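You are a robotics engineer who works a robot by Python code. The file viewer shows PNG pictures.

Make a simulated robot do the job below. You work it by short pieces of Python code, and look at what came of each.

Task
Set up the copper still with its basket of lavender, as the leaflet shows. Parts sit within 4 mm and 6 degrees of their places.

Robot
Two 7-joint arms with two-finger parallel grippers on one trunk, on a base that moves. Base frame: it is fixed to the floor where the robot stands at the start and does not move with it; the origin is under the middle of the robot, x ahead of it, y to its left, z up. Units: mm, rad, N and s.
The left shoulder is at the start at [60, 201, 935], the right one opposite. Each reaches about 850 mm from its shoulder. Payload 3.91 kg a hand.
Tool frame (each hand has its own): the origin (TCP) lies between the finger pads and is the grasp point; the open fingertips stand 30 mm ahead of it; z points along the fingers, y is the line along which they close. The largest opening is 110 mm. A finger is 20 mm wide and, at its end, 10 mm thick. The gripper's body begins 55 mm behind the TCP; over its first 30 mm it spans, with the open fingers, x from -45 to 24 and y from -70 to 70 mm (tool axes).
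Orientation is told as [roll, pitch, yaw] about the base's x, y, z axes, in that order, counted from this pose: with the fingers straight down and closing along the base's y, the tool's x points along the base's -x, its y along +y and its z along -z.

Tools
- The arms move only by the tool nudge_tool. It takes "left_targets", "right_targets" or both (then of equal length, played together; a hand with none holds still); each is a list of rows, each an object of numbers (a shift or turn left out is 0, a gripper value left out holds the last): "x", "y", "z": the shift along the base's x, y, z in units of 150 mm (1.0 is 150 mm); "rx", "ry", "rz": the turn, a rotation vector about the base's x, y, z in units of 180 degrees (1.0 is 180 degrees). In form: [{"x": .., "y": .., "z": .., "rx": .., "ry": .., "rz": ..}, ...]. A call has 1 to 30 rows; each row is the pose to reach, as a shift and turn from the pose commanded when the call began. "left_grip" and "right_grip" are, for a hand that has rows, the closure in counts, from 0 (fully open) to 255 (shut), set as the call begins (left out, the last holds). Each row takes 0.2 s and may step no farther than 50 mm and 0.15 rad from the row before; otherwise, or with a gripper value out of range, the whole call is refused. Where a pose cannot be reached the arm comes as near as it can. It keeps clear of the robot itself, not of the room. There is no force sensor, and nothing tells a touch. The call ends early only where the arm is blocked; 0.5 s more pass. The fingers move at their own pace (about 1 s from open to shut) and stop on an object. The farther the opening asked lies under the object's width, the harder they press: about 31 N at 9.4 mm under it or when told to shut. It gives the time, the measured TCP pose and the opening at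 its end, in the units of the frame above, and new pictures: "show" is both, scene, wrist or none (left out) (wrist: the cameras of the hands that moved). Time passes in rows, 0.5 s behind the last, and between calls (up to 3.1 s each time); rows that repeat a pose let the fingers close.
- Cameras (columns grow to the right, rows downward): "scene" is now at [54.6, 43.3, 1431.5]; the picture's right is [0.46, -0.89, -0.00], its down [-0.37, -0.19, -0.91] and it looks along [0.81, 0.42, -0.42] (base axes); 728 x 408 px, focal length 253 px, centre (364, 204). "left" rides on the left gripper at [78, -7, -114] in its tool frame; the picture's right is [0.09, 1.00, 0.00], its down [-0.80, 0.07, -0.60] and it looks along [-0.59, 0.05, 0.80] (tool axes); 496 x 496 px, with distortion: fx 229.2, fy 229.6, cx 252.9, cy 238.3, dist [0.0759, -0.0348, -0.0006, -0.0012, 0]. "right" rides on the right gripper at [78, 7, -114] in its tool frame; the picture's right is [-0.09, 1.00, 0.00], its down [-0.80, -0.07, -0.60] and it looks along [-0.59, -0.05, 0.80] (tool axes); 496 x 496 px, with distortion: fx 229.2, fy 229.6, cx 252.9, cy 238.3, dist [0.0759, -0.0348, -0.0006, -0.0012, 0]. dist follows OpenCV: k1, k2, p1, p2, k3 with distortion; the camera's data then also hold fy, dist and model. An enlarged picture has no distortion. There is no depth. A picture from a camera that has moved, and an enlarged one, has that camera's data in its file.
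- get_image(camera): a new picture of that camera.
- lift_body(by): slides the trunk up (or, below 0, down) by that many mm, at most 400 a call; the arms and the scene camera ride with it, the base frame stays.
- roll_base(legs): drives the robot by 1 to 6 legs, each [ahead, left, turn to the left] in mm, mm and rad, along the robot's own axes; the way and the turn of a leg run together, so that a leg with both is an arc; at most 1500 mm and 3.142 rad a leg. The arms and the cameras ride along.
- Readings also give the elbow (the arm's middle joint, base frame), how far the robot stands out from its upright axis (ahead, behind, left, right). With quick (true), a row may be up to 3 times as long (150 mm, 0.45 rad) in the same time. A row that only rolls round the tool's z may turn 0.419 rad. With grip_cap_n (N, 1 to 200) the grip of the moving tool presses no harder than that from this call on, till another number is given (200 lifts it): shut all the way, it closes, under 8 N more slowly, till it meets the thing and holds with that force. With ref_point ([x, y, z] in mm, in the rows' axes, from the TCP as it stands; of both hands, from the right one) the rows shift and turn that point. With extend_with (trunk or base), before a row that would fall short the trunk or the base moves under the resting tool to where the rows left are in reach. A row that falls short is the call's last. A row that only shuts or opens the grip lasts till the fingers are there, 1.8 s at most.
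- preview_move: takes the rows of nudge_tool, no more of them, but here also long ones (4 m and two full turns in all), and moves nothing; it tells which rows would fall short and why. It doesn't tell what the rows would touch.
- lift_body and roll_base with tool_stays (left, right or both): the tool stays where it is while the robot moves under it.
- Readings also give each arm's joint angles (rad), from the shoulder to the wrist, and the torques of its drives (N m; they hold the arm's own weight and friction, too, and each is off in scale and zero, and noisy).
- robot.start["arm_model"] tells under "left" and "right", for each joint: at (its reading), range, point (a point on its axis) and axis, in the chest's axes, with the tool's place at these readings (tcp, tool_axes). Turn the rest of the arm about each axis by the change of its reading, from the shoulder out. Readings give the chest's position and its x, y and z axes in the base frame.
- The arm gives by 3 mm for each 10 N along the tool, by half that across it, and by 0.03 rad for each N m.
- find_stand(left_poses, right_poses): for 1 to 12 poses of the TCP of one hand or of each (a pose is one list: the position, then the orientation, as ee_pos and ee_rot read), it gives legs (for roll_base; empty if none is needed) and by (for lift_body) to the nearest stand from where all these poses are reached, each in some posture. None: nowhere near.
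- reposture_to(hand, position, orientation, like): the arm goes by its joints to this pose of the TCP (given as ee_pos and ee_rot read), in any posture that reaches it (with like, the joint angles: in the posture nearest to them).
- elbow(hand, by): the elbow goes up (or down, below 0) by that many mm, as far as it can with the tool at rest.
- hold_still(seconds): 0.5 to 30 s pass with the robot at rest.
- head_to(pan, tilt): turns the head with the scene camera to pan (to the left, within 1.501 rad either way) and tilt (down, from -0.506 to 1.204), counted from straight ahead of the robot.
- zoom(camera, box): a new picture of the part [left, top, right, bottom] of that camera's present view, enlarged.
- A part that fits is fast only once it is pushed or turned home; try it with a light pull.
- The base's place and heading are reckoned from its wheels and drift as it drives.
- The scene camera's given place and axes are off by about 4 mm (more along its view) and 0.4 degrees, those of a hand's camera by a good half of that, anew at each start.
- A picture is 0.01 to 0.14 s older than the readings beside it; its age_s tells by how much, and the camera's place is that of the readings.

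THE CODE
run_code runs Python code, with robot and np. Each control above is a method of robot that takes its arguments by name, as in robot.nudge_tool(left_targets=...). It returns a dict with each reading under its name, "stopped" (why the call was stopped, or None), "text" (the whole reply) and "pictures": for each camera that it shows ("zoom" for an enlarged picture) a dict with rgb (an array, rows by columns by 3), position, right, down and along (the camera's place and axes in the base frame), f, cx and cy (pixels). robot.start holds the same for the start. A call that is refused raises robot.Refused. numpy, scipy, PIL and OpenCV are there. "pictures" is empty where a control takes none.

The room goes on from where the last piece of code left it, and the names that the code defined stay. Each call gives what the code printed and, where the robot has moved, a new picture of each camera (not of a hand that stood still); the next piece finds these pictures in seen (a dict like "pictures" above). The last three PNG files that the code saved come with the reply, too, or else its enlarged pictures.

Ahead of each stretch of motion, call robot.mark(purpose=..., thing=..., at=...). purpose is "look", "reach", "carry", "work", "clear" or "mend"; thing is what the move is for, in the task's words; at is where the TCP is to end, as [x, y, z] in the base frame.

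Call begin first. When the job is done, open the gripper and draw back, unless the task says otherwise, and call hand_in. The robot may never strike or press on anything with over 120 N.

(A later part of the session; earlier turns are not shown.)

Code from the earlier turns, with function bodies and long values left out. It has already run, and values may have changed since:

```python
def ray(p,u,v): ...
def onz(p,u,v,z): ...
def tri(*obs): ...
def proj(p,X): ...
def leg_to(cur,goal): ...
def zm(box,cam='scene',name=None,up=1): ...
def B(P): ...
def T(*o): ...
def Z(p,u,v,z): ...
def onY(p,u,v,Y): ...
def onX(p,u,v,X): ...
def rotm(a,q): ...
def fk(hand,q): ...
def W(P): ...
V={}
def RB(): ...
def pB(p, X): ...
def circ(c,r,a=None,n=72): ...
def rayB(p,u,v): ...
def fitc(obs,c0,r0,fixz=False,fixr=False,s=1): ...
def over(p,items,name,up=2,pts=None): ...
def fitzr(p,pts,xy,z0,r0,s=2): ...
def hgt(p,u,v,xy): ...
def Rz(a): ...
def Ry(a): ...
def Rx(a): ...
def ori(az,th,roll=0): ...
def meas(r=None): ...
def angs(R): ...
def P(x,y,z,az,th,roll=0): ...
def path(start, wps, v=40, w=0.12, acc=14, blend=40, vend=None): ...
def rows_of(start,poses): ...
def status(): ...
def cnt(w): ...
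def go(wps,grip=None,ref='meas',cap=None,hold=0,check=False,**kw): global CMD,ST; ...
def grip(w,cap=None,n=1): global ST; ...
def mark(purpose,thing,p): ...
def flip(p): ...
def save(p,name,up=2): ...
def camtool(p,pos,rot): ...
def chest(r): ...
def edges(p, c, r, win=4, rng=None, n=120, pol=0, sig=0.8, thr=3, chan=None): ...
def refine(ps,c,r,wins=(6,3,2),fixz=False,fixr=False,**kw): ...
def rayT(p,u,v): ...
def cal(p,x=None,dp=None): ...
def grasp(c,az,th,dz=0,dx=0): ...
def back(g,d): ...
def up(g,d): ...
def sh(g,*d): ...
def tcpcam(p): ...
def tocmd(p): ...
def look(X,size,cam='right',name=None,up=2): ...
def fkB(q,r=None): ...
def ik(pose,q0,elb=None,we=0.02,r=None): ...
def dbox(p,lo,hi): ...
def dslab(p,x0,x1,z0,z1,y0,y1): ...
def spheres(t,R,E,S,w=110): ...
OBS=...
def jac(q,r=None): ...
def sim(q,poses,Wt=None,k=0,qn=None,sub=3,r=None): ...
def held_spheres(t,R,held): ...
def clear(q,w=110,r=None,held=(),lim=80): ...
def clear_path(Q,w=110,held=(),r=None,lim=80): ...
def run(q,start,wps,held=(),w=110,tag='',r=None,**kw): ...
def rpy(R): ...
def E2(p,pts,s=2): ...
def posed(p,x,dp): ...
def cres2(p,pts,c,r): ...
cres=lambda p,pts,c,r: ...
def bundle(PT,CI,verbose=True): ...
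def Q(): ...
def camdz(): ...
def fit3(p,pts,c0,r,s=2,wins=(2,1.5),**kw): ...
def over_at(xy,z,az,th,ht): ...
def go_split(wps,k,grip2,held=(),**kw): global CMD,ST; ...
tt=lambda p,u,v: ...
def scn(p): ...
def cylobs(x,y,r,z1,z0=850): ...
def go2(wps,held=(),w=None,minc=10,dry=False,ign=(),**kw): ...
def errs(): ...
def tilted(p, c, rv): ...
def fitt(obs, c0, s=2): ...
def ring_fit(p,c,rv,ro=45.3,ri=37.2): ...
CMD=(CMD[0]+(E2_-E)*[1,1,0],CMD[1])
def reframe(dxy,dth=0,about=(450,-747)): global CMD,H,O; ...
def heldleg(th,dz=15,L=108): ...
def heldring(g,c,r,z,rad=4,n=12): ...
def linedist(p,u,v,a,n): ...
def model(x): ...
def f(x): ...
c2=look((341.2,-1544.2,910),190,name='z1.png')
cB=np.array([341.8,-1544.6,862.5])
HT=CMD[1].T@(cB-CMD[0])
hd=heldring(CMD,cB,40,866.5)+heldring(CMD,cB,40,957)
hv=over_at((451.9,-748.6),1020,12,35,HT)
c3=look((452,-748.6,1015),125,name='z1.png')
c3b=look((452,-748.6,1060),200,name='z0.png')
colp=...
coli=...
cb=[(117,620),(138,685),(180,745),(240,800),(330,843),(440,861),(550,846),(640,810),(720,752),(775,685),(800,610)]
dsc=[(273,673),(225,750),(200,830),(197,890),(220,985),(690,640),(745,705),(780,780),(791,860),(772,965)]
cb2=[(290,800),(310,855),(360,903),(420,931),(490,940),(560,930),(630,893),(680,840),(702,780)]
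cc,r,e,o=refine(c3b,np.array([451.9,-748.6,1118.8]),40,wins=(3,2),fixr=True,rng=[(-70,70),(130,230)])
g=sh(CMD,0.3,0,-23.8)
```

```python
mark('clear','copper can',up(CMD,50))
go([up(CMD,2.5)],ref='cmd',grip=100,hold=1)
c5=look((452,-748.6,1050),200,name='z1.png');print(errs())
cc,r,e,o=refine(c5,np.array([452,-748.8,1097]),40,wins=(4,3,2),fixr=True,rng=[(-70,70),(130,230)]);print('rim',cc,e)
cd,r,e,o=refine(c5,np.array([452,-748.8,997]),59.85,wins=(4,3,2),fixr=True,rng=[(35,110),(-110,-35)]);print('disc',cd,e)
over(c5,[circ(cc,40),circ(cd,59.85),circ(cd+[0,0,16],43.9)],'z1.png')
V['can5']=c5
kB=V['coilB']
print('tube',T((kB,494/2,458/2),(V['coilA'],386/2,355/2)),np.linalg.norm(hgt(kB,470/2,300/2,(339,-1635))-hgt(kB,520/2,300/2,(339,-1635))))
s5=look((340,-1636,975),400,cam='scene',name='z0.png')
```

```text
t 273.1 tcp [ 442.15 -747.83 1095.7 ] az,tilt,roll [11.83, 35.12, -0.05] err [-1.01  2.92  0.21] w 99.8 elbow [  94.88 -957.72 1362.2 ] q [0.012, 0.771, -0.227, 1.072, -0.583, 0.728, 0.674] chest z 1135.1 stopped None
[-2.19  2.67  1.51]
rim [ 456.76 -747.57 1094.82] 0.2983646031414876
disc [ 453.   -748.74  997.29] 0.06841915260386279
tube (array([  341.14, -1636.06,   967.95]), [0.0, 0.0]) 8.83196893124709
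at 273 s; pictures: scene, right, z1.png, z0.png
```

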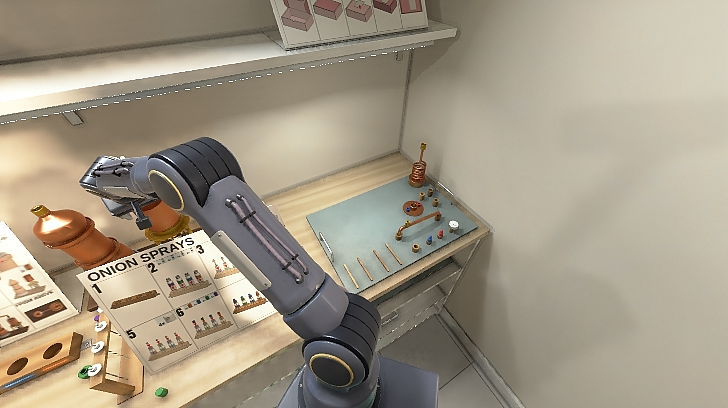

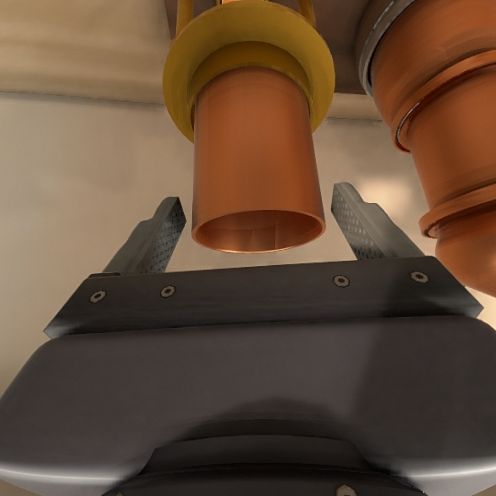

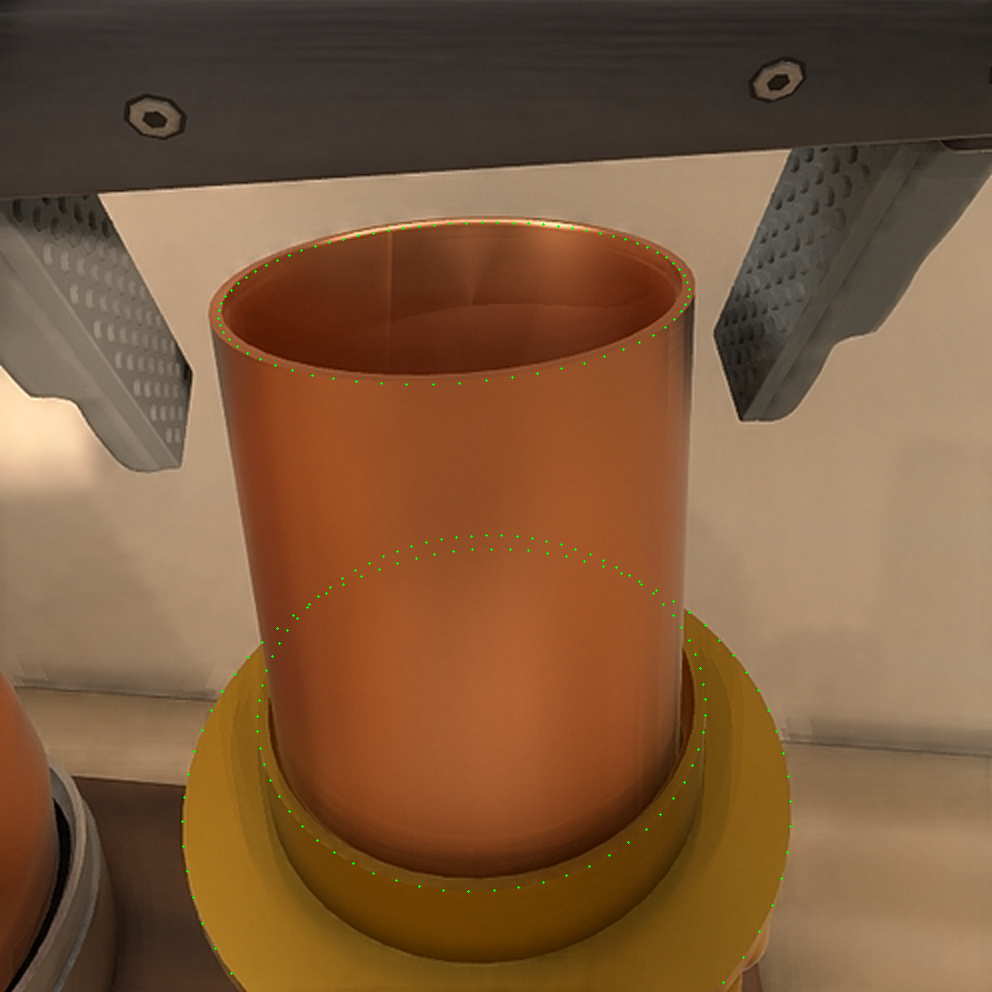

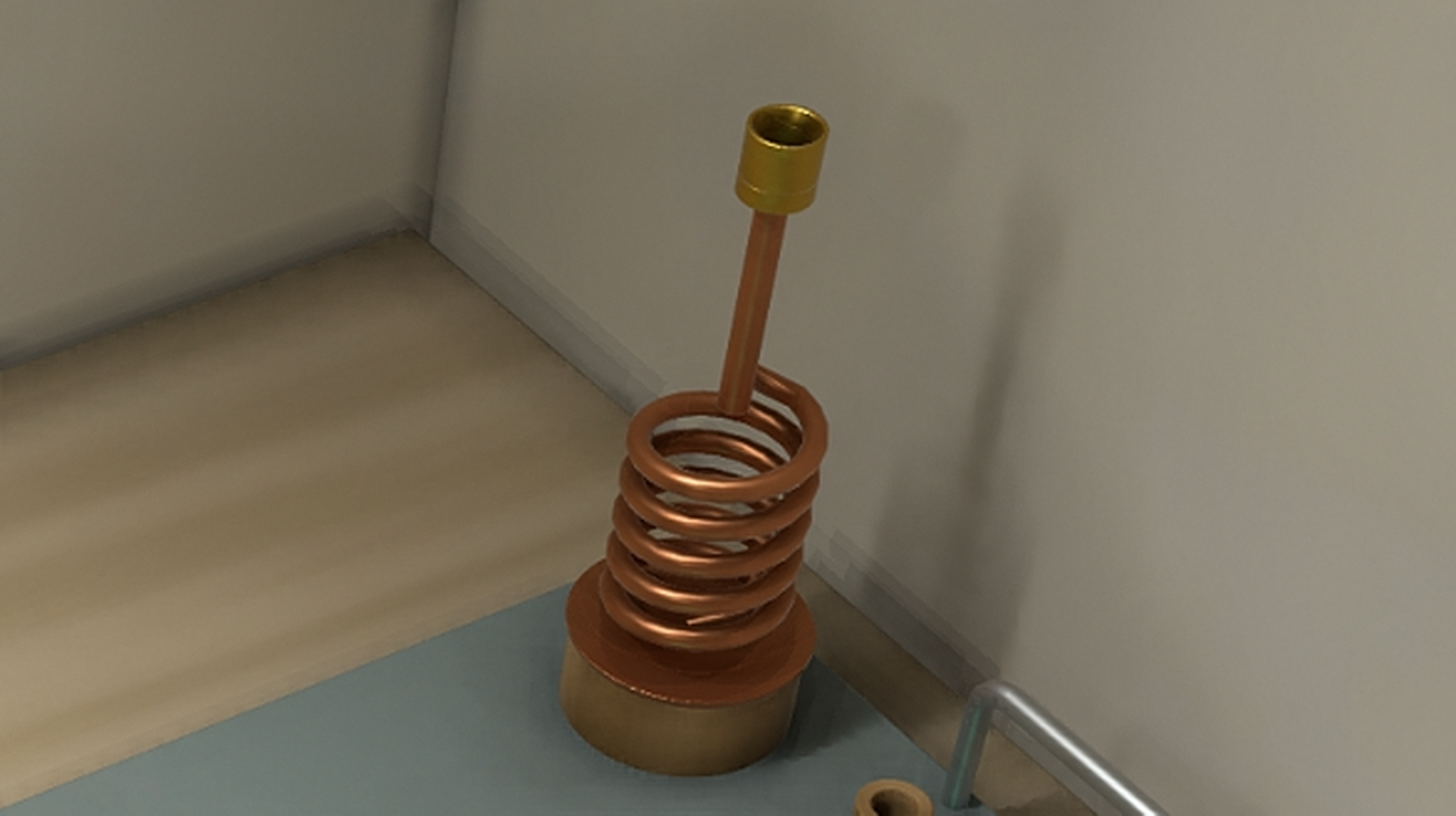

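```python
s5c=scn(s5);CO=(340.5,-1635.3)
print('sock top',hgt(s5c,788/2,125/2,CO),'sock bottom',hgt(s5c,776/2,193/2,CO))
OBS['canS']=cylobs(451,-746.3,40,1098,999)
def heldcoil(g,c,z0):
    # z0: height of the disc
    L=heldring(g,c,36,z0+2,rad=2,n=12)+heldring(g,c,30,z0+45,rad=4,n=8)
    for dz,r in((-22,6),(-10,6),(160,12)):L.append((*(g[1].T@(np.array([c[0],c[1],z0+dz])-g[0])),r))
    return L
okc=OBS.pop('coil')
for azp,azq,th in((-30,10,55),(-40,10,55),(-55,10,55),(-70,10,55),(-85,10,55),(-40,10,50),(-75,10,50)):
    gk=grasp((*CO,1005),azp,th,15,0)
    wps=[up(CMD,55),P(450,-980,1150,0,38),P(380,-1280,1080,azp*.6,th),back(up(gk,8),70),gk]
    q=run(Q(),CMD,wps,w=60,tag=f'{azp} {azq} {th}',v=46,blend=[22,90,90,40])
    hd=heldcoil(gk,CO,890)
    gq=sh(grasp((451,-746.3,1005),azq,th,15,0),0,0,1001.5-889)
    q=run(q,gk,[up(gk,90),P(420,-1250,1190,(azp*2+azq)/3,th),P(450,-950,1255,(azp+azq*4)/5,th),up(gq,130),up(gq,100),gq],w=10,tag='   place',v=48,held=hd,blend=[50,90,90,8,5])
OBS['coil']=okc
```

```text
sock top [  340.19 -1635.6   1059.88] sock bottom [  339.93 -1635.87  1039.38]
-30 10 55 25 q [ 1.48  0.88 -0.7   0.92 -1.38 -0.69  1.69] E [  102. -1269.  1250.] err 0.0 lim 0 0.77 dq 0.17 {'onion': (13, 45, 10), 'canS': (-13, 47, 0), 'shelf': (20, 21, 2), 'wallR': (26, 47, 24)}
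   place 27 q [-0.57  1.19 -1.49  1.34 -1.95 -0.41  2.82] E [ -31. -792. 1312.] err 0.0 lim 6 0.0 dq 0.26 {'wallR': (32, 25, 0), 'leg2': (43, 61, 0), 'shelf': (7, 22, 19), 'canS': (-6, 75, 22), 'onion': (12, 45, 25), 'plate': (-6, 75, 24), 'bottle': (17, 75, 26), 'stB': (14, 66, 26), 'stL': (12, 58, 26), 'stR': (14, 62, 26)}
-40 10 55 25 q [ 1.33  0.9  -0.91  0.99 -1.29 -0.59  1.83] E [  127. -1238.  1244.] err 0.0 lim 3 0.84 dq 0.24 {'onion': (7, 45, 10), 'canS': (-13, 47, 0), 'shelf': (20, 21, 2), 'wallR': (29, 47, 24)}
   place 27 q [-0.57  1.18 -1.49  1.34 -1.96 -0.4   2.83] E [ -30. -793. 1313.] err 0.0 lim 6 0.0 dq 0.2 {'wallR': (37, 64, 0), 'leg2': (43, 61, 0), 'shelf': (7, 22, 19), 'canS': (-6, 75, 22), 'onion': (12, 45, 25), 'plate': (-6, 75, 24), 'bottle': (17, 75, 26), 'stB': (13, 65, 26), 'stL': (12, 57, 26), 'stR': (14, 61, 26)}
-55 10 55 25 q [ 1.21  0.92 -0.99  1.01 -1.52 -0.36  2.27] E [  145. -1211.  1241.] err 0.0 lim 6 0.73 dq 0.28 {'onion': (5, 45, 10), 'canS': (-13, 47, 0), 'shelf': (20, 21, 2), 'wallR': (36, 47, 24)}
   place 27 q [-0.57  1.19 -1.49  1.34 -1.96 -0.4   2.83] E [ -30. -792. 1312.] err 0.0 lim 6 0.0 dq 0.18 {'wallR': (37, 64, 0), 'leg2': (43, 61, 0), 'shelf': (7, 22, 19), 'canS': (-6, 75, 22), 'onion': (12, 45, 25), 'plate': (-6, 75, 24), 'bottle': (17, 75, 26), 'stB': (13, 65, 26), 'stL': (11, 57, 26), 'stR': (13, 61, 26)}
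-70 10 55 25 q [ 1.42  0.8  -0.28  0.92 -0.83  0.32  1.24] E [  102. -1253.  1274.] err 0.0 lim 0 0.83 dq 0.23 {'onion': (8, 45, 10), 'canS': (-13, 47, 0), 'shelf': (20, 21, 2), 'wallR': (44, 47, 24)}
   place 27 q [ 0.14  0.67  0.07  1.34 -1.55  0.64  1.48] E [  93. -997. 1374.] err 0.0 lim 0 0.78 dq 0.15 {'wallR': (37, 64, 0), 'leg2': (43, 61, 0), 'shelf': (7, 22, 19), 'canS': (-6, 75, 22), 'onion': (12, 45, 25), 'plate': (-6, 75, 24), 'bottle': (17, 75, 26), 'stB': (13, 64, 26), 'stL': (12, 56, 26), 'stR': (14, 60, 26)}
-85 10 55 25 q [ 1.3   0.93 -0.52  0.71 -0.56  0.61  1.29] E [  134. -1233.  1237.] err 0.0 lim 3 0.68 dq 0.2 {'onion': (7, 45, 11), 'canS': (-13, 47, 0), 'shelf': (20, 21, 2)}
   place 27 q [-0.15  0.7  -0.39  1.34 -1.26  0.44  1.42] E [  57. -950. 1388.] err 0.0 lim 3 0.66 dq 0.17 {'wallR': (37, 64, 0), 'leg2': (43, 61, 0), 'shelf': (7, 22, 19), 'canS': (-6, 75, 22), 'onion': (12, 45, 25), 'plate': (-6, 75, 24), 'bottle': (17, 75, 26), 'stB': (13, 64, 26), 'stL': (11, 56, 26), 'stR': (13, 60, 26)}
-40 10 50 25 q [ 2.09  0.91  0.93  0.91 -0.93  0.36  0.23] E [  -29. -1358.  1251.] err 0.0 lim 0 0.02 dq 0.41 {'onion': (11, 45, 10), 'canS': (-13, 47, 0), 'shelf': (20, 21, 2), 'wallR': (30, 47, 24)}
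   place 27 q [ 0.55  0.82  0.85  1.27 -1.78  1.01  1.27] E [  154. -1055.  1306.] err 0.0 lim 0 0.1 dq 0.14 {'wallR': (37, 64, 0), 'leg2': (43, 61, 0), 'shelf': (-5, 22, 19), 'canS': (-6, 75, 22), 'plate': (-6, 75, 24), 'onion': (16, 45, 26), 'bottle': (17, 75, 26), 'stB': (13, 65, 26), 'stL': (12, 57, 26), 'stR': (14, 61, 26)}
-75 10 50 25 q [ 1.39  0.84 -0.36  0.79 -0.46  0.49  0.98] E [  111. -1250.  1261.] err 0.0 lim 3 0.76 dq 0.17 {'onion': (9, 45, 11), 'canS': (-13, 47, 0), 'shelf': (20, 21, 2)}
   place 27 q [ 0.    0.68 -0.15  1.27 -1.17  0.58  1.21] E [  78. -974. 1381.] err 0.0 lim 3 0.73 dq 0.15 {'wallR': (37, 64, 0), 'leg2': (43, 61, 0), 'shelf': (-5, 22, 19), 'canS': (-6, 75, 22), 'plate': (-6, 75, 24), 'onion': (16, 45, 26), 'bottle': (17, 75, 26), 'stB': (13, 64, 26), 'stL': (11, 56, 26), 'stR': (13, 60, 26)}
at 273 s; pictures: none, as the robot has not moved
```

```python
okc=OBS.pop('coil');okS=OBS.pop('canS');okp=OBS.pop('plate')
for azp,az1,az2,th,zg in((-80,5,20,57,1000),(-80,12,12,57,1000),(-80,20,20,57,1000),(-80,20,20,60,1002)):
    gk=grasp((*CO,zg),azp,th,15,0)
    wps=[up(CMD,55),P(465,-980,1160,0,33),P(400,-1290,1090,-60,42),back(up(gk,10),60),gk]
    q=run(Q(),CMD,wps,w=100,tag=f'{azp} {az1} {az2} {th}',v=46,blend=[22,90,90,40])
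    hd=heldcoil(gk,CO,890)
    g1=sh(grasp((451,-746.3,zg),az1,th,15,0),0,0,1001.5-889);g2=sh(grasp((451,-746.3,zg),az2,th,15,0),0,0,1001.5-889)
    q=run(q,gk,[up(gk,90),P(420,-1250,1190,-50,th),P(445,-950,1250,-10,th),up(g1,130),up(g2,100),g2],w=10,tag='   place',v=48,held=hd[:-3],blend=[50,90,90,8,5])
OBS['coil']=okc;OBS['canS']=okS;OBS['plate']=okp
```

```text
-80 5 20 57 26 q [ 1.24  0.92 -0.67  0.82 -0.47  0.43  1.25] E [  141. -1219.  1240.] err 0.0 lim 3 0.79 dq 0.12 {'onion': (32, 45, 0), 'shelf': (3, 21, 6)}
   place 28 q [-0.29  0.74 -0.73  1.41 -0.93  0.09  1.13] E [  35. -923. 1392.] err 0.0 lim 3 0.79 dq 0.17 {'wallR': (37, 64, 0), 'leg2': (43, 61, 0), 'shelf': (18, 22, 18), 'onion': (18, 45, 26), 'stB': (14, 64, 27), 'stL': (12, 56, 27), 'stR': (14, 60, 27)}
-80 12 12 57 26 q [ 1.24  0.92 -0.67  0.82 -0.47  0.43  1.25] E [  141. -1219.  1240.] err 0.0 lim 3 0.79 dq 0.12 {'onion': (32, 45, 0), 'shelf': (3, 21, 6)}
   place 27 q [-0.35  0.8  -0.78  1.38 -1.01  0.21  1.35] E [  26. -903. 1386.] err 0.0 lim 3 0.79 dq 0.16 {'wallR': (37, 64, 0), 'leg2': (43, 61, 0), 'shelf': (18, 22, 19), 'onion': (13, 45, 25), 'stB': (13, 64, 26), 'stL': (11, 56, 26), 'stR': (13, 60, 26)}
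-80 20 20 57 26 q [ 1.24  0.92 -0.67  0.82 -0.47  0.43  1.25] E [  141. -1219.  1240.] err 0.0 lim 3 0.79 dq 0.12 {'onion': (32, 45, 0), 'shelf': (3, 21, 6)}
   place 27 q [-0.3   0.74 -0.74  1.41 -0.89  0.08  1.09] E [  34. -922. 1392.] err 0.0 lim 3 0.79 dq 0.16 {'wallR': (37, 64, 0), 'leg2': (43, 61, 0), 'shelf': (16, 22, 21), 'onion': (18, 45, 25), 'stB': (14, 64, 26), 'stL': (12, 56, 26), 'stR': (14, 60, 26)}
-80 20 20 60 26 q [ 1.2   0.94 -0.74  0.86 -0.53  0.39  1.37] E [  148. -1210.  1235.] err 0.0 lim 3 0.82 dq 0.12 {'onion': (32, 45, 0), 'shelf': (3, 21, 6)}
   place 27 q [-0.4   0.82 -0.93  1.45 -0.84 -0.04  1.16] E [  17. -892. 1385.] err 0.0 lim 3 0.82 dq 0.17 {'wallR': (37, 64, 0), 'leg2': (43, 61, 0), 'shelf': (23, 22, 21), 'onion': (19, 45, 24), 'stB': (14, 64, 26), 'stL': (12, 56, 26), 'stR': (14, 60, 26)}
at 273 s; pictures: none, as the robot has not moved
```

```python
gk=grasp((*CO,1000),-76,57,15,0)
wps=[up(CMD,50),P(470,-960,1138,0,36),P(400,-1290,1085,-60,42),back(up(gk,14),85),back(up(gk,4),42)]
mark('reach','coil',gk)
go2(wps,v=46,blend=[22,80,90,30],ign=('canS',),vend=10,dry=True)
q=run(Q(),CMD,wps+[gk],w=100,v=46,blend=[22,80,90,30,5])
okc=OBS.pop('coil');okS=OBS.pop('canS');okp=OBS.pop('plate')
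g2=sh(grasp((451,-746.3,1000),18,57,15,0),0,0,1001.5-889)
q=run(q,gk,[up(gk,90),P(420,-1250,1190,-50,57),P(445,-950,1250,-5,57),up(g2,130),up(g2,100),g2],w=10,tag='   place',v=48,held=heldcoil(gk,CO,890)[:-3],blend=[50,90,90,8,5])
OBS['coil']=okc;OBS['canS']=okS;OBS['plate']=okp
```

```text
plan 25 q [ 1.11  0.79 -0.75  1.07 -0.53  0.3   1.27] lim 3 0.98 dq 0.11 {'onion': (32, 45, 0), 'shelf': (23, 21, 2), 'canS': (16, 51, 3), 'coil': (38, 47, 24)}
 26 q [ 1.25  0.89 -0.64  0.88 -0.49  0.34  1.21] E [  136. -1221.  1249.] err 0.0 lim 3 0.85 dq 0.14 {'onion': (32, 45, 0), 'canS': (0, 51, 0), 'shelf': (23, 21, 2), 'coil': (20, 47, 25), 'wallR': (42, 47, 25)}
   place 27 q [-0.32  0.76 -0.76  1.41 -0.92  0.11  1.17] E [  31. -915. 1390.] err 0.0 lim 3 0.84 dq 0.17 {'wallR': (37, 64, 0), 'leg2': (43, 61, 0), 'shelf': (17, 22, 19), 'onion': (16, 45, 25), 'stB': (13, 64, 26), 'stL': (11, 56, 26), 'stR': (13, 60, 26)}
at 273 s; pictures: none, as the robot has not moved
```

```python
go2(wps,v=46,blend=[22,80,90,30],ign=('canS',),vend=10)
k1=look((*CO,960),200,name='z1.png');print(errs())
over(k1,[circ((*CO,890),35.7),circ((*CO,969),4.5),circ((*CO,1000),4.5),circ((*CO,1039),11.5)],'z1.png')
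```

```text
plan 25 q [ 1.11  0.79 -0.75  1.07 -0.53  0.3   1.27] lim 3 0.98 dq 0.11 {'onion': (32, 45, 0), 'shelf': (23, 21, 2), 'canS': (16, 51, 3), 'coil': (38, 47, 24)}
t 279.2 tcp [  328.56 -1585.44  1035.7 ] az,tilt,roll [-76.01, 57.01, 0.12] err [-0.37  3.47  0.66] w 99.8 elbow [  137.97 -1180.28  1288.5 ] q [1.087, 0.784, -0.782, 1.094, -0.494, 0.29, 1.255] chest z 1134.6 stopped None
[-0.41  2.54  0.98]
at 279 s; pictures: scene, right, z1.png
```

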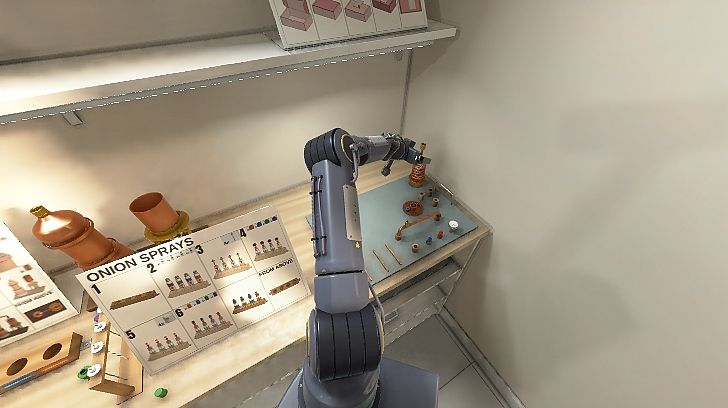

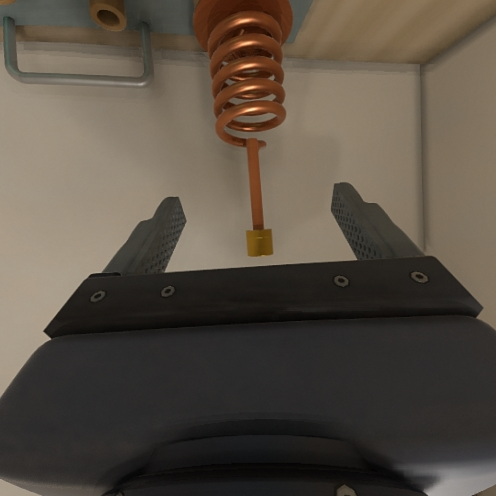

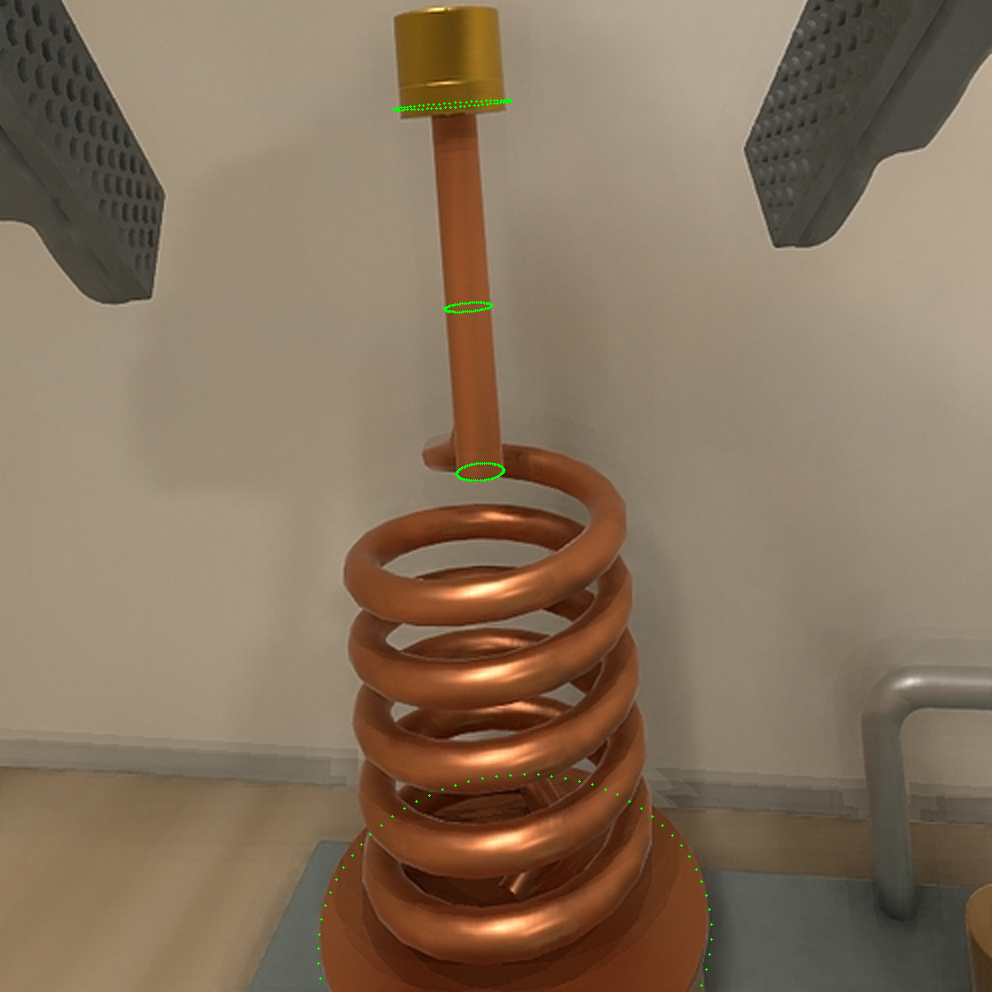

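```python
gk=grasp((340.9,-1637,1000),-76,57,15,0)
mark('reach','coil',gk)
go2([gk],v=22,acc=10,vend=6,grip=34,ign=('coil',),minc=3)
k2=look((340.9,-1637,960),200,name='z1.png');print(errs())
over(k2,[circ((340.9,-1637,889),35.7),circ((340.9,-1637,968),4.5),circ((340.9,-1637,1000),4.5)],'z1.png')
```

```text
plan 5 q [ 1.25  0.89 -0.66  0.88 -0.45  0.34  1.19] lim 3 0.85 dq 0.06 {'coil': (31, 47, 1)}
t 280.7 tcp [  338.24 -1622.66  1008.6 ] az,tilt,roll [-76.05, 57.07, 0.06] err [0.39 2.13 0.43] w 52.7 elbow [  137.67 -1218.45  1253.6 ] q [1.237, 0.89, -0.674, 0.894, -0.449, 0.335, 1.19] chest z 1134.6 stopped None
[-0.65  1.34  1.12]
at 281 s; pictures: scene, right, z1.png
```

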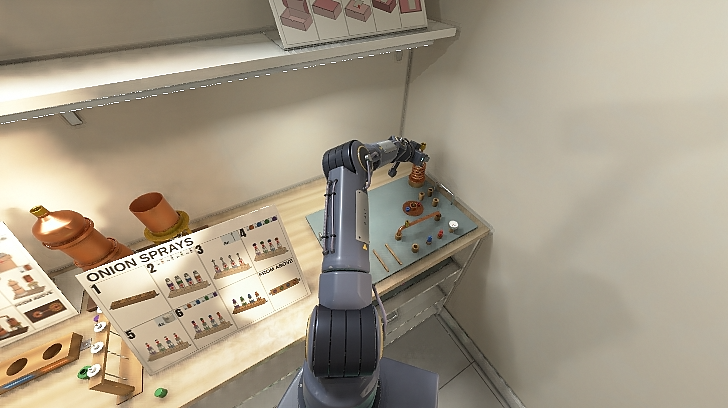

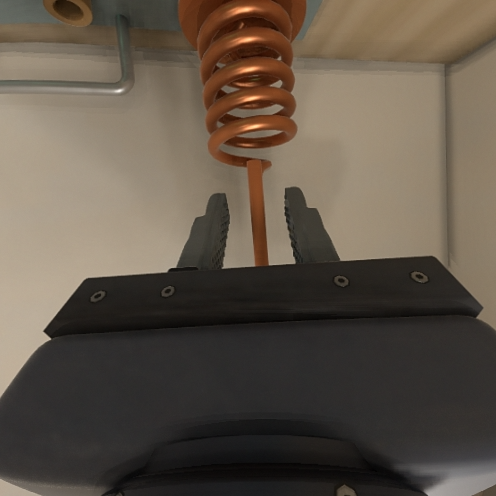

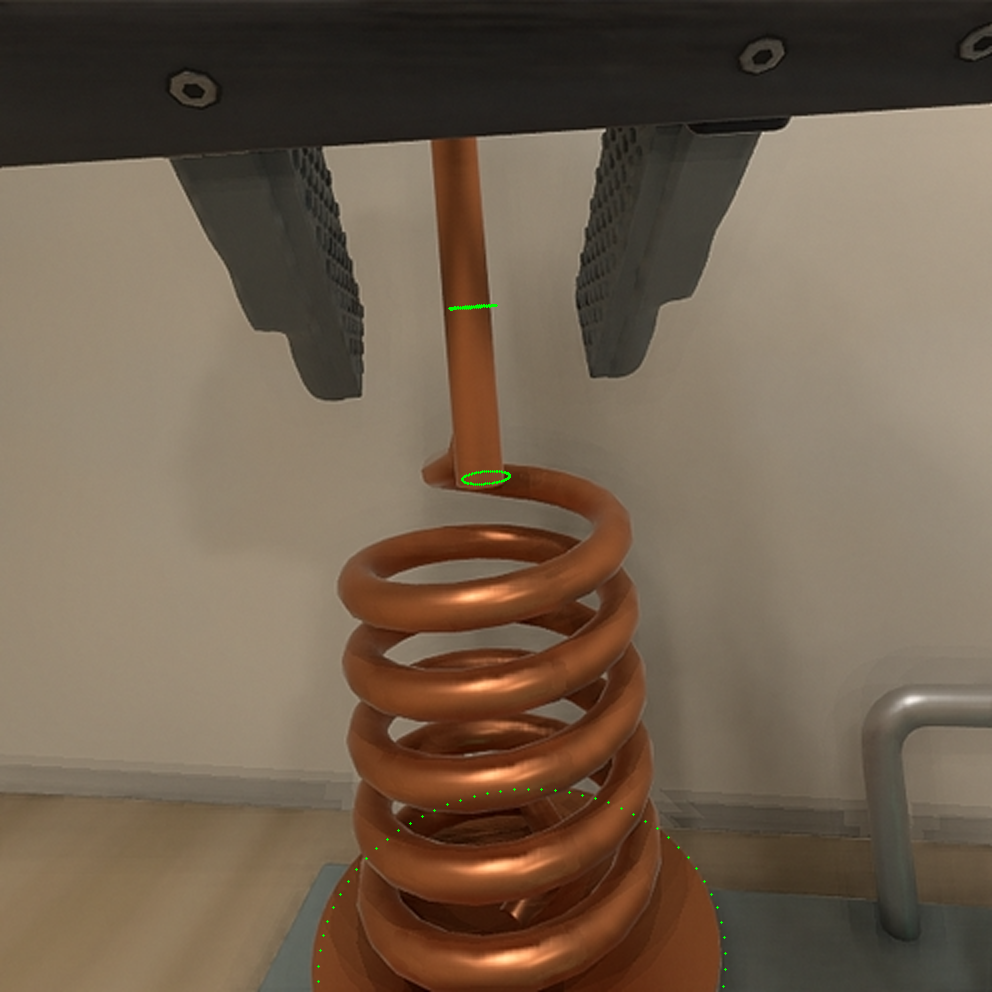

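```python
go([sh(CMD,0.9,0.22,0)],ref='cmd',grip=0,cap=28,hold=4)
k3=look((341.8,-1636.8,940),200,name='z1.png');print(errs())
over(k3,[circ((341.8,-1636.8,889),35.7),circ((341.8,-1636.8,968),4.5),circ((341.8,-1636.8,1000),4.5)],'z1.png')
k3d=look((341.8,-1636.8,893),100,name='z0.png')
```

```text
t 282.4 tcp [  338.53 -1623.75  1009.1 ] az,tilt,roll [-76.19, 57.12, 0.16] err [-0.23  0.83  0.93] w 8.1 elbow [  140.84 -1218.86  1249.3 ] q [1.237, 0.892, -0.675, 0.888, -0.447, 0.337, 1.192] chest z 1134.6 stopped None
[-0.06  0.51  1.28]
at 282 s; pictures: scene, right, z1.png, z0.png
```

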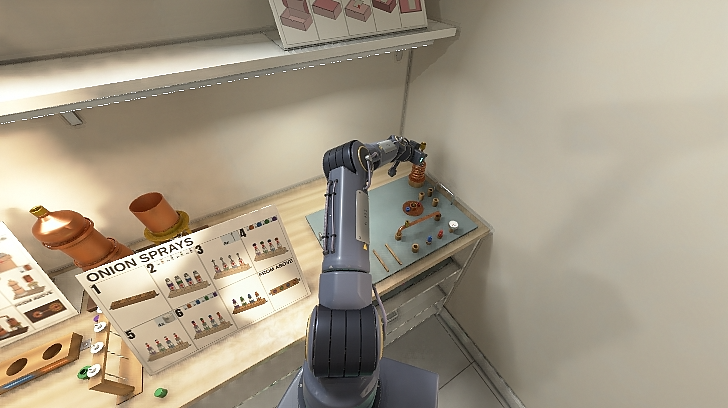

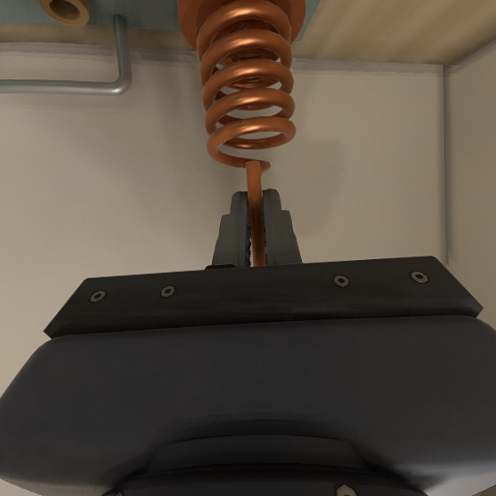

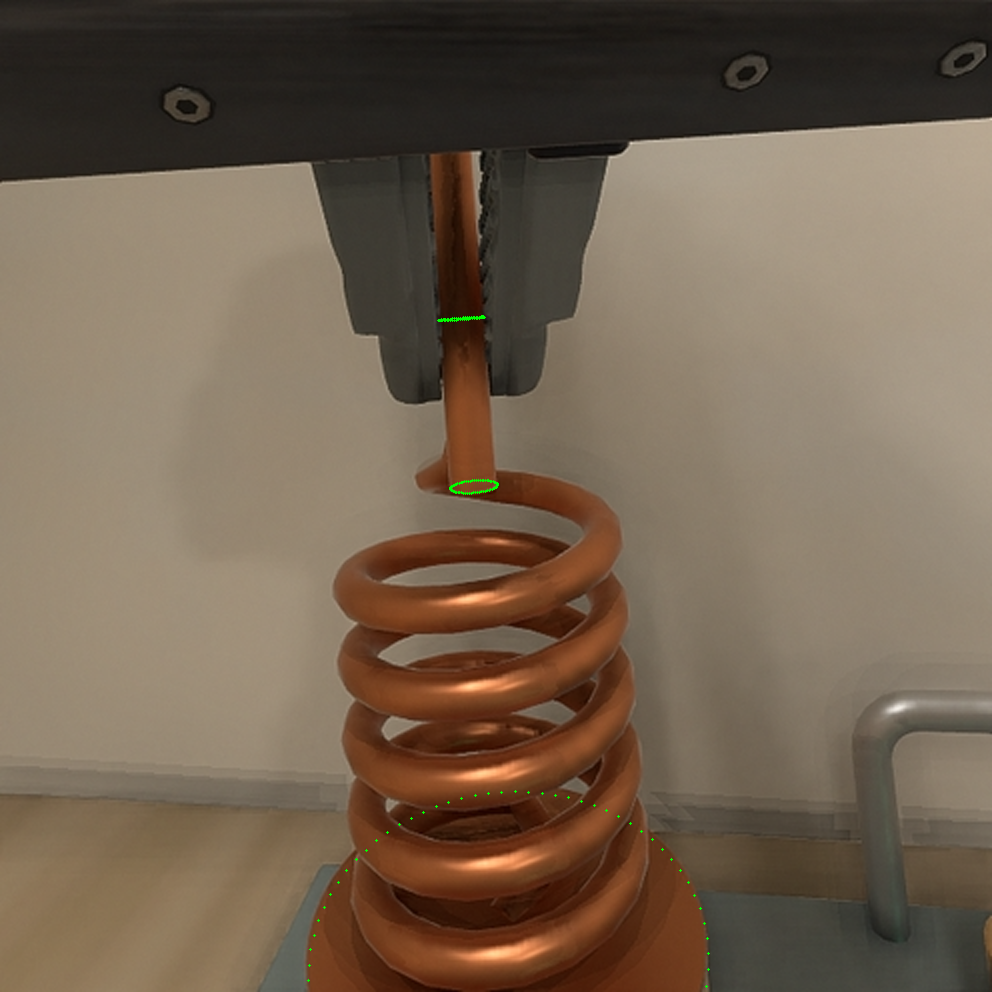

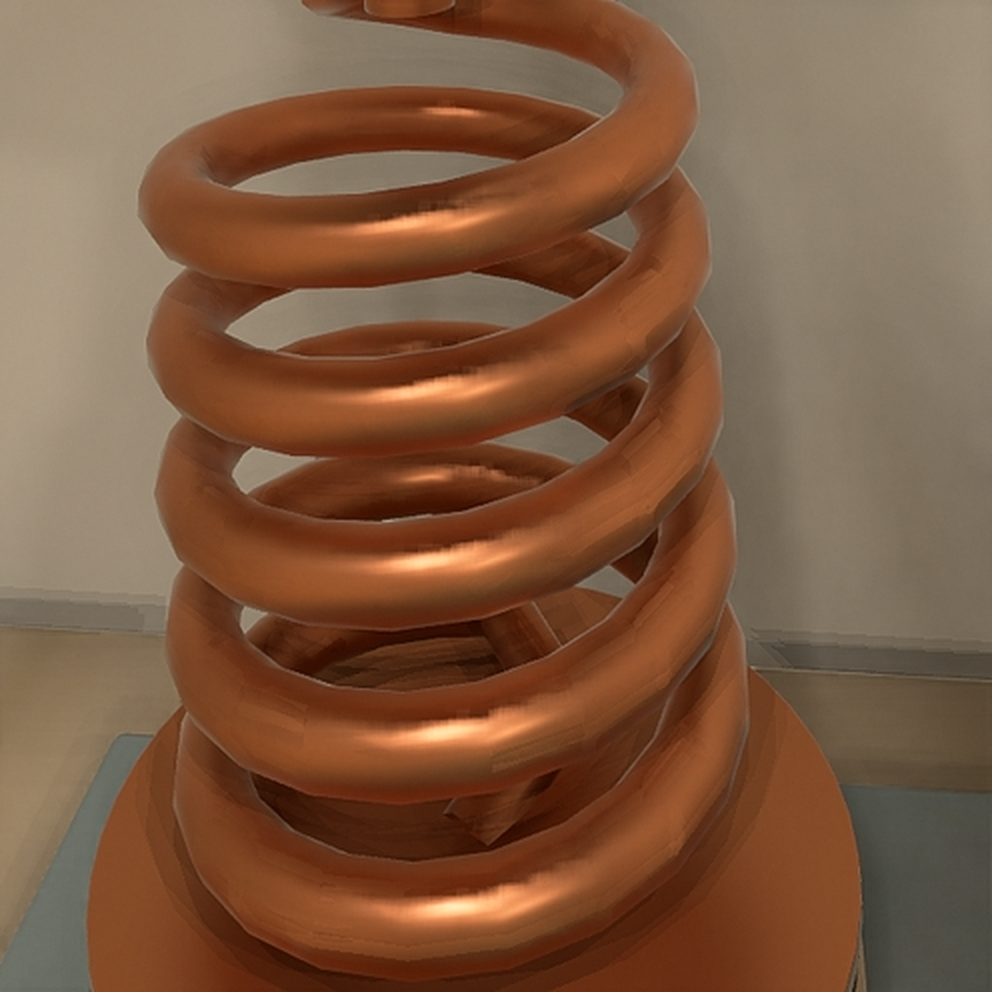

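```python
dk=[(180,708),(135,765),(102,830),(87,910),(92,975),(752,667),(800,720),(840,795),(862,890),(858,935),(600,596),(575,588)]
print(fitc([E2(k3d,dk)],np.array([341.8,-1636.8,889]),35.7,fixz=True),fit3(k3d,dk,(341.8,-1636.8,889),35.7,wins=None))
cK=fitc([E2(k3d,dk)],np.array([341.8,-1636.8,889]),35.7,fixz=True)[0]
HT=CMD[1].T@(cK-CMD[0]);print(HT)
hd=heldcoil(CMD,cK,889)
OBS['coil']=cylobs(340.5,-1635.5,33,889)
hv=over_at((452.6,-748.8),1106,18,57,HT)
wps=[up(CMD,90),P(420,-1250,1190,-50,57),P(445,-950,1248,-5,57),up(hv,25),hv]
go2(wps,v=46,held=hd,blend=[45,90,90,8],ign=('coil','canS'),vend=6,dry=True)
```

```text
(array([  342.53, -1638.64,   889.  ]), np.float64(36.24912221652653), 0.13629768158064348) (array([  342.07, -1636.45,   890.76]), 0.13)
[92.01  0.26 77.12]
plan 28 q [-0.24  0.56 -0.5   1.26 -0.76  0.42  0.79] lim 3 0.84 dq 0.16 {'wallR': (33, 64, 0), 'shelf': (17, 22, 23), 'canS': (5, 75, 23)}
at 282 s; pictures: none, as the robot has not moved
```

```python
cK=np.array([342.3,-1637.6,889.8]);HT=CMD[1].T@(cK-CMD[0]);print(HT)
hd=heldcoil(CMD,cK,889.8)
hv=over_at((452.6,-748.8),1107,18,57,HT)
wps=[up(CMD,90),P(420,-1250,1190,-50,57),P(445,-950,1250,-5,57),up(hv,26),hv]
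mark('carry','coil',over_at((451,-746.5),1002,18,57,HT))
go2(wps,v=44,held=hd,blend=[45,90,90,8],ign=('coil','canS'),vend=6,minc=4)
k4=look((452.6,-748.8,1115),130,name='z1.png');print(errs())
over(k4,[circ((452.6,-748.8,1107),36),circ((452.6,-748.8,1096),40)],'z1.png')
k4s=look((452.6,-748.8,1130),260,cam='scene',name='z0.png')
```

```text
[91.92  0.29 75.79]
plan 28 q [-0.24  0.56 -0.49  1.26 -0.75  0.42  0.78] lim 3 0.84 dq 0.16 {'wallR': (34, 64, 0), 'shelf': (16, 22, 22), 'canS': (7, 75, 23)}
t 289.0 tcp [ 437.95 -751.54 1226.7 ] az,tilt,roll [17.82, 57.12, 0.19] err [-1.9   1.7   1.33] w 8.1 elbow [  29.02 -981.5  1420.4 ] q [-0.225, 0.552, -0.468, 1.271, -0.799, 0.422, 0.826] chest z 1135.0 stopped None
[-2.22  1.83  1.48]
at 289 s; pictures: scene, right, z1.png, z0.png
```

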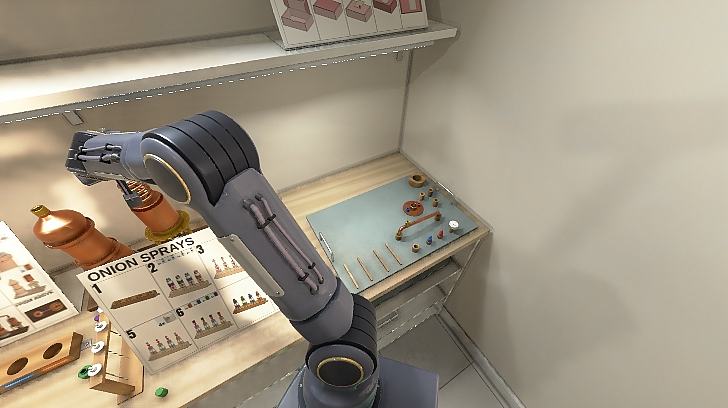

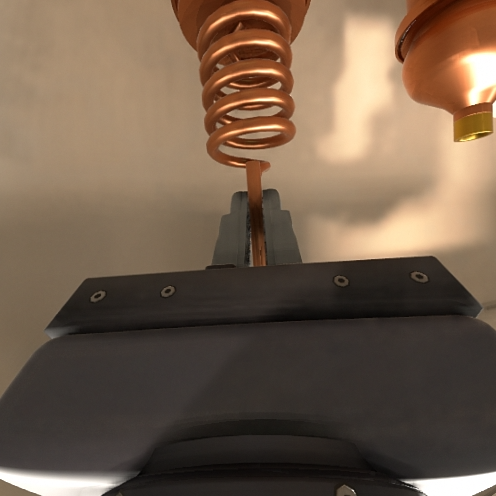

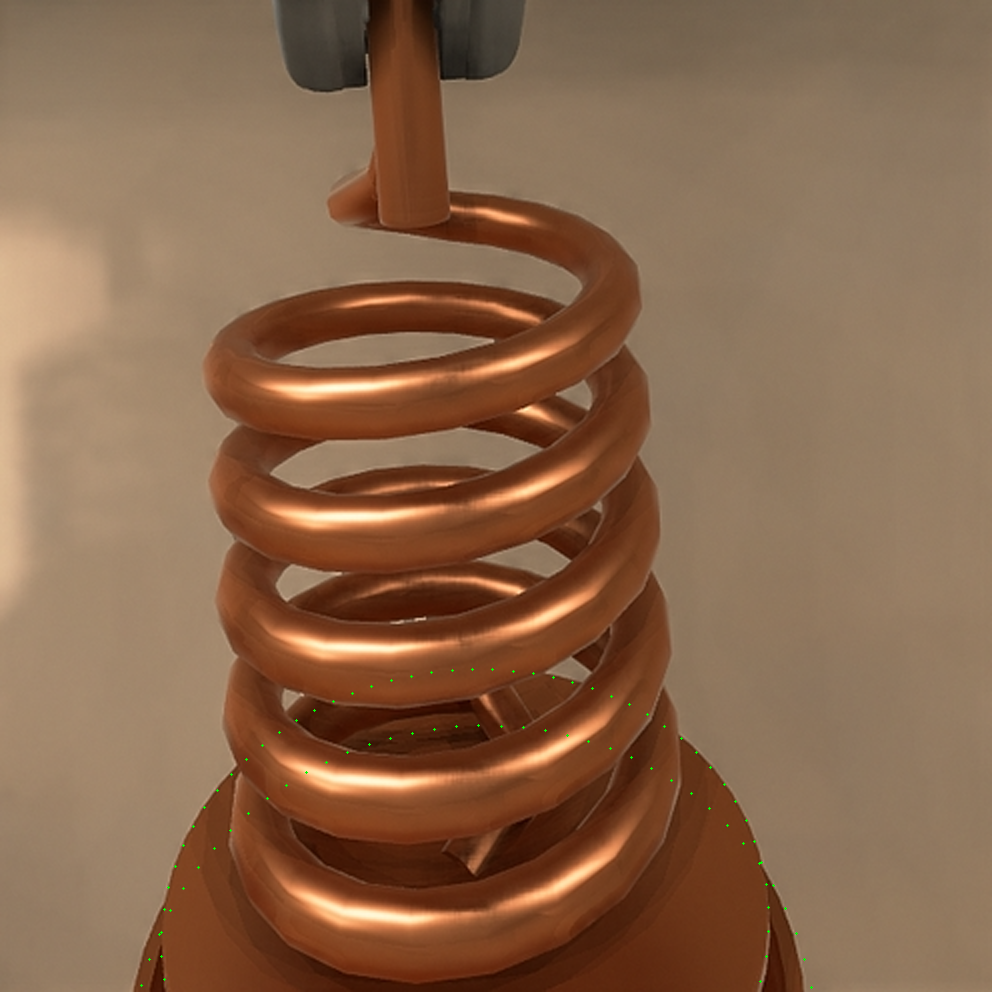

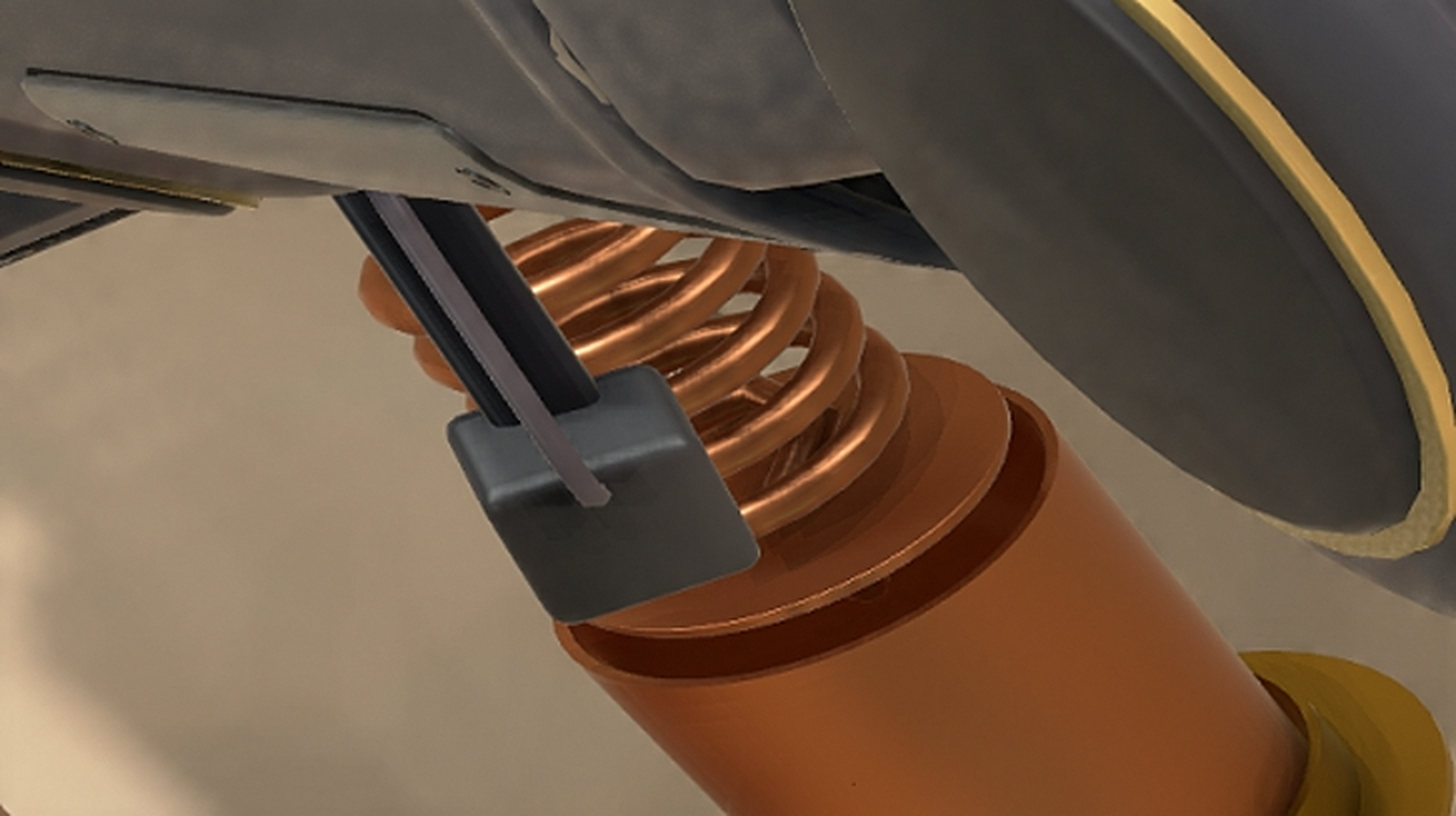

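```python
k4l=look((452.6,-748.8,1090),110,name='z1.png')
k4t=look((451,-747,1100),140,cam='scene',name='z0.png')
```

```text
at 289 s; pictures: z1.png, z0.png
```

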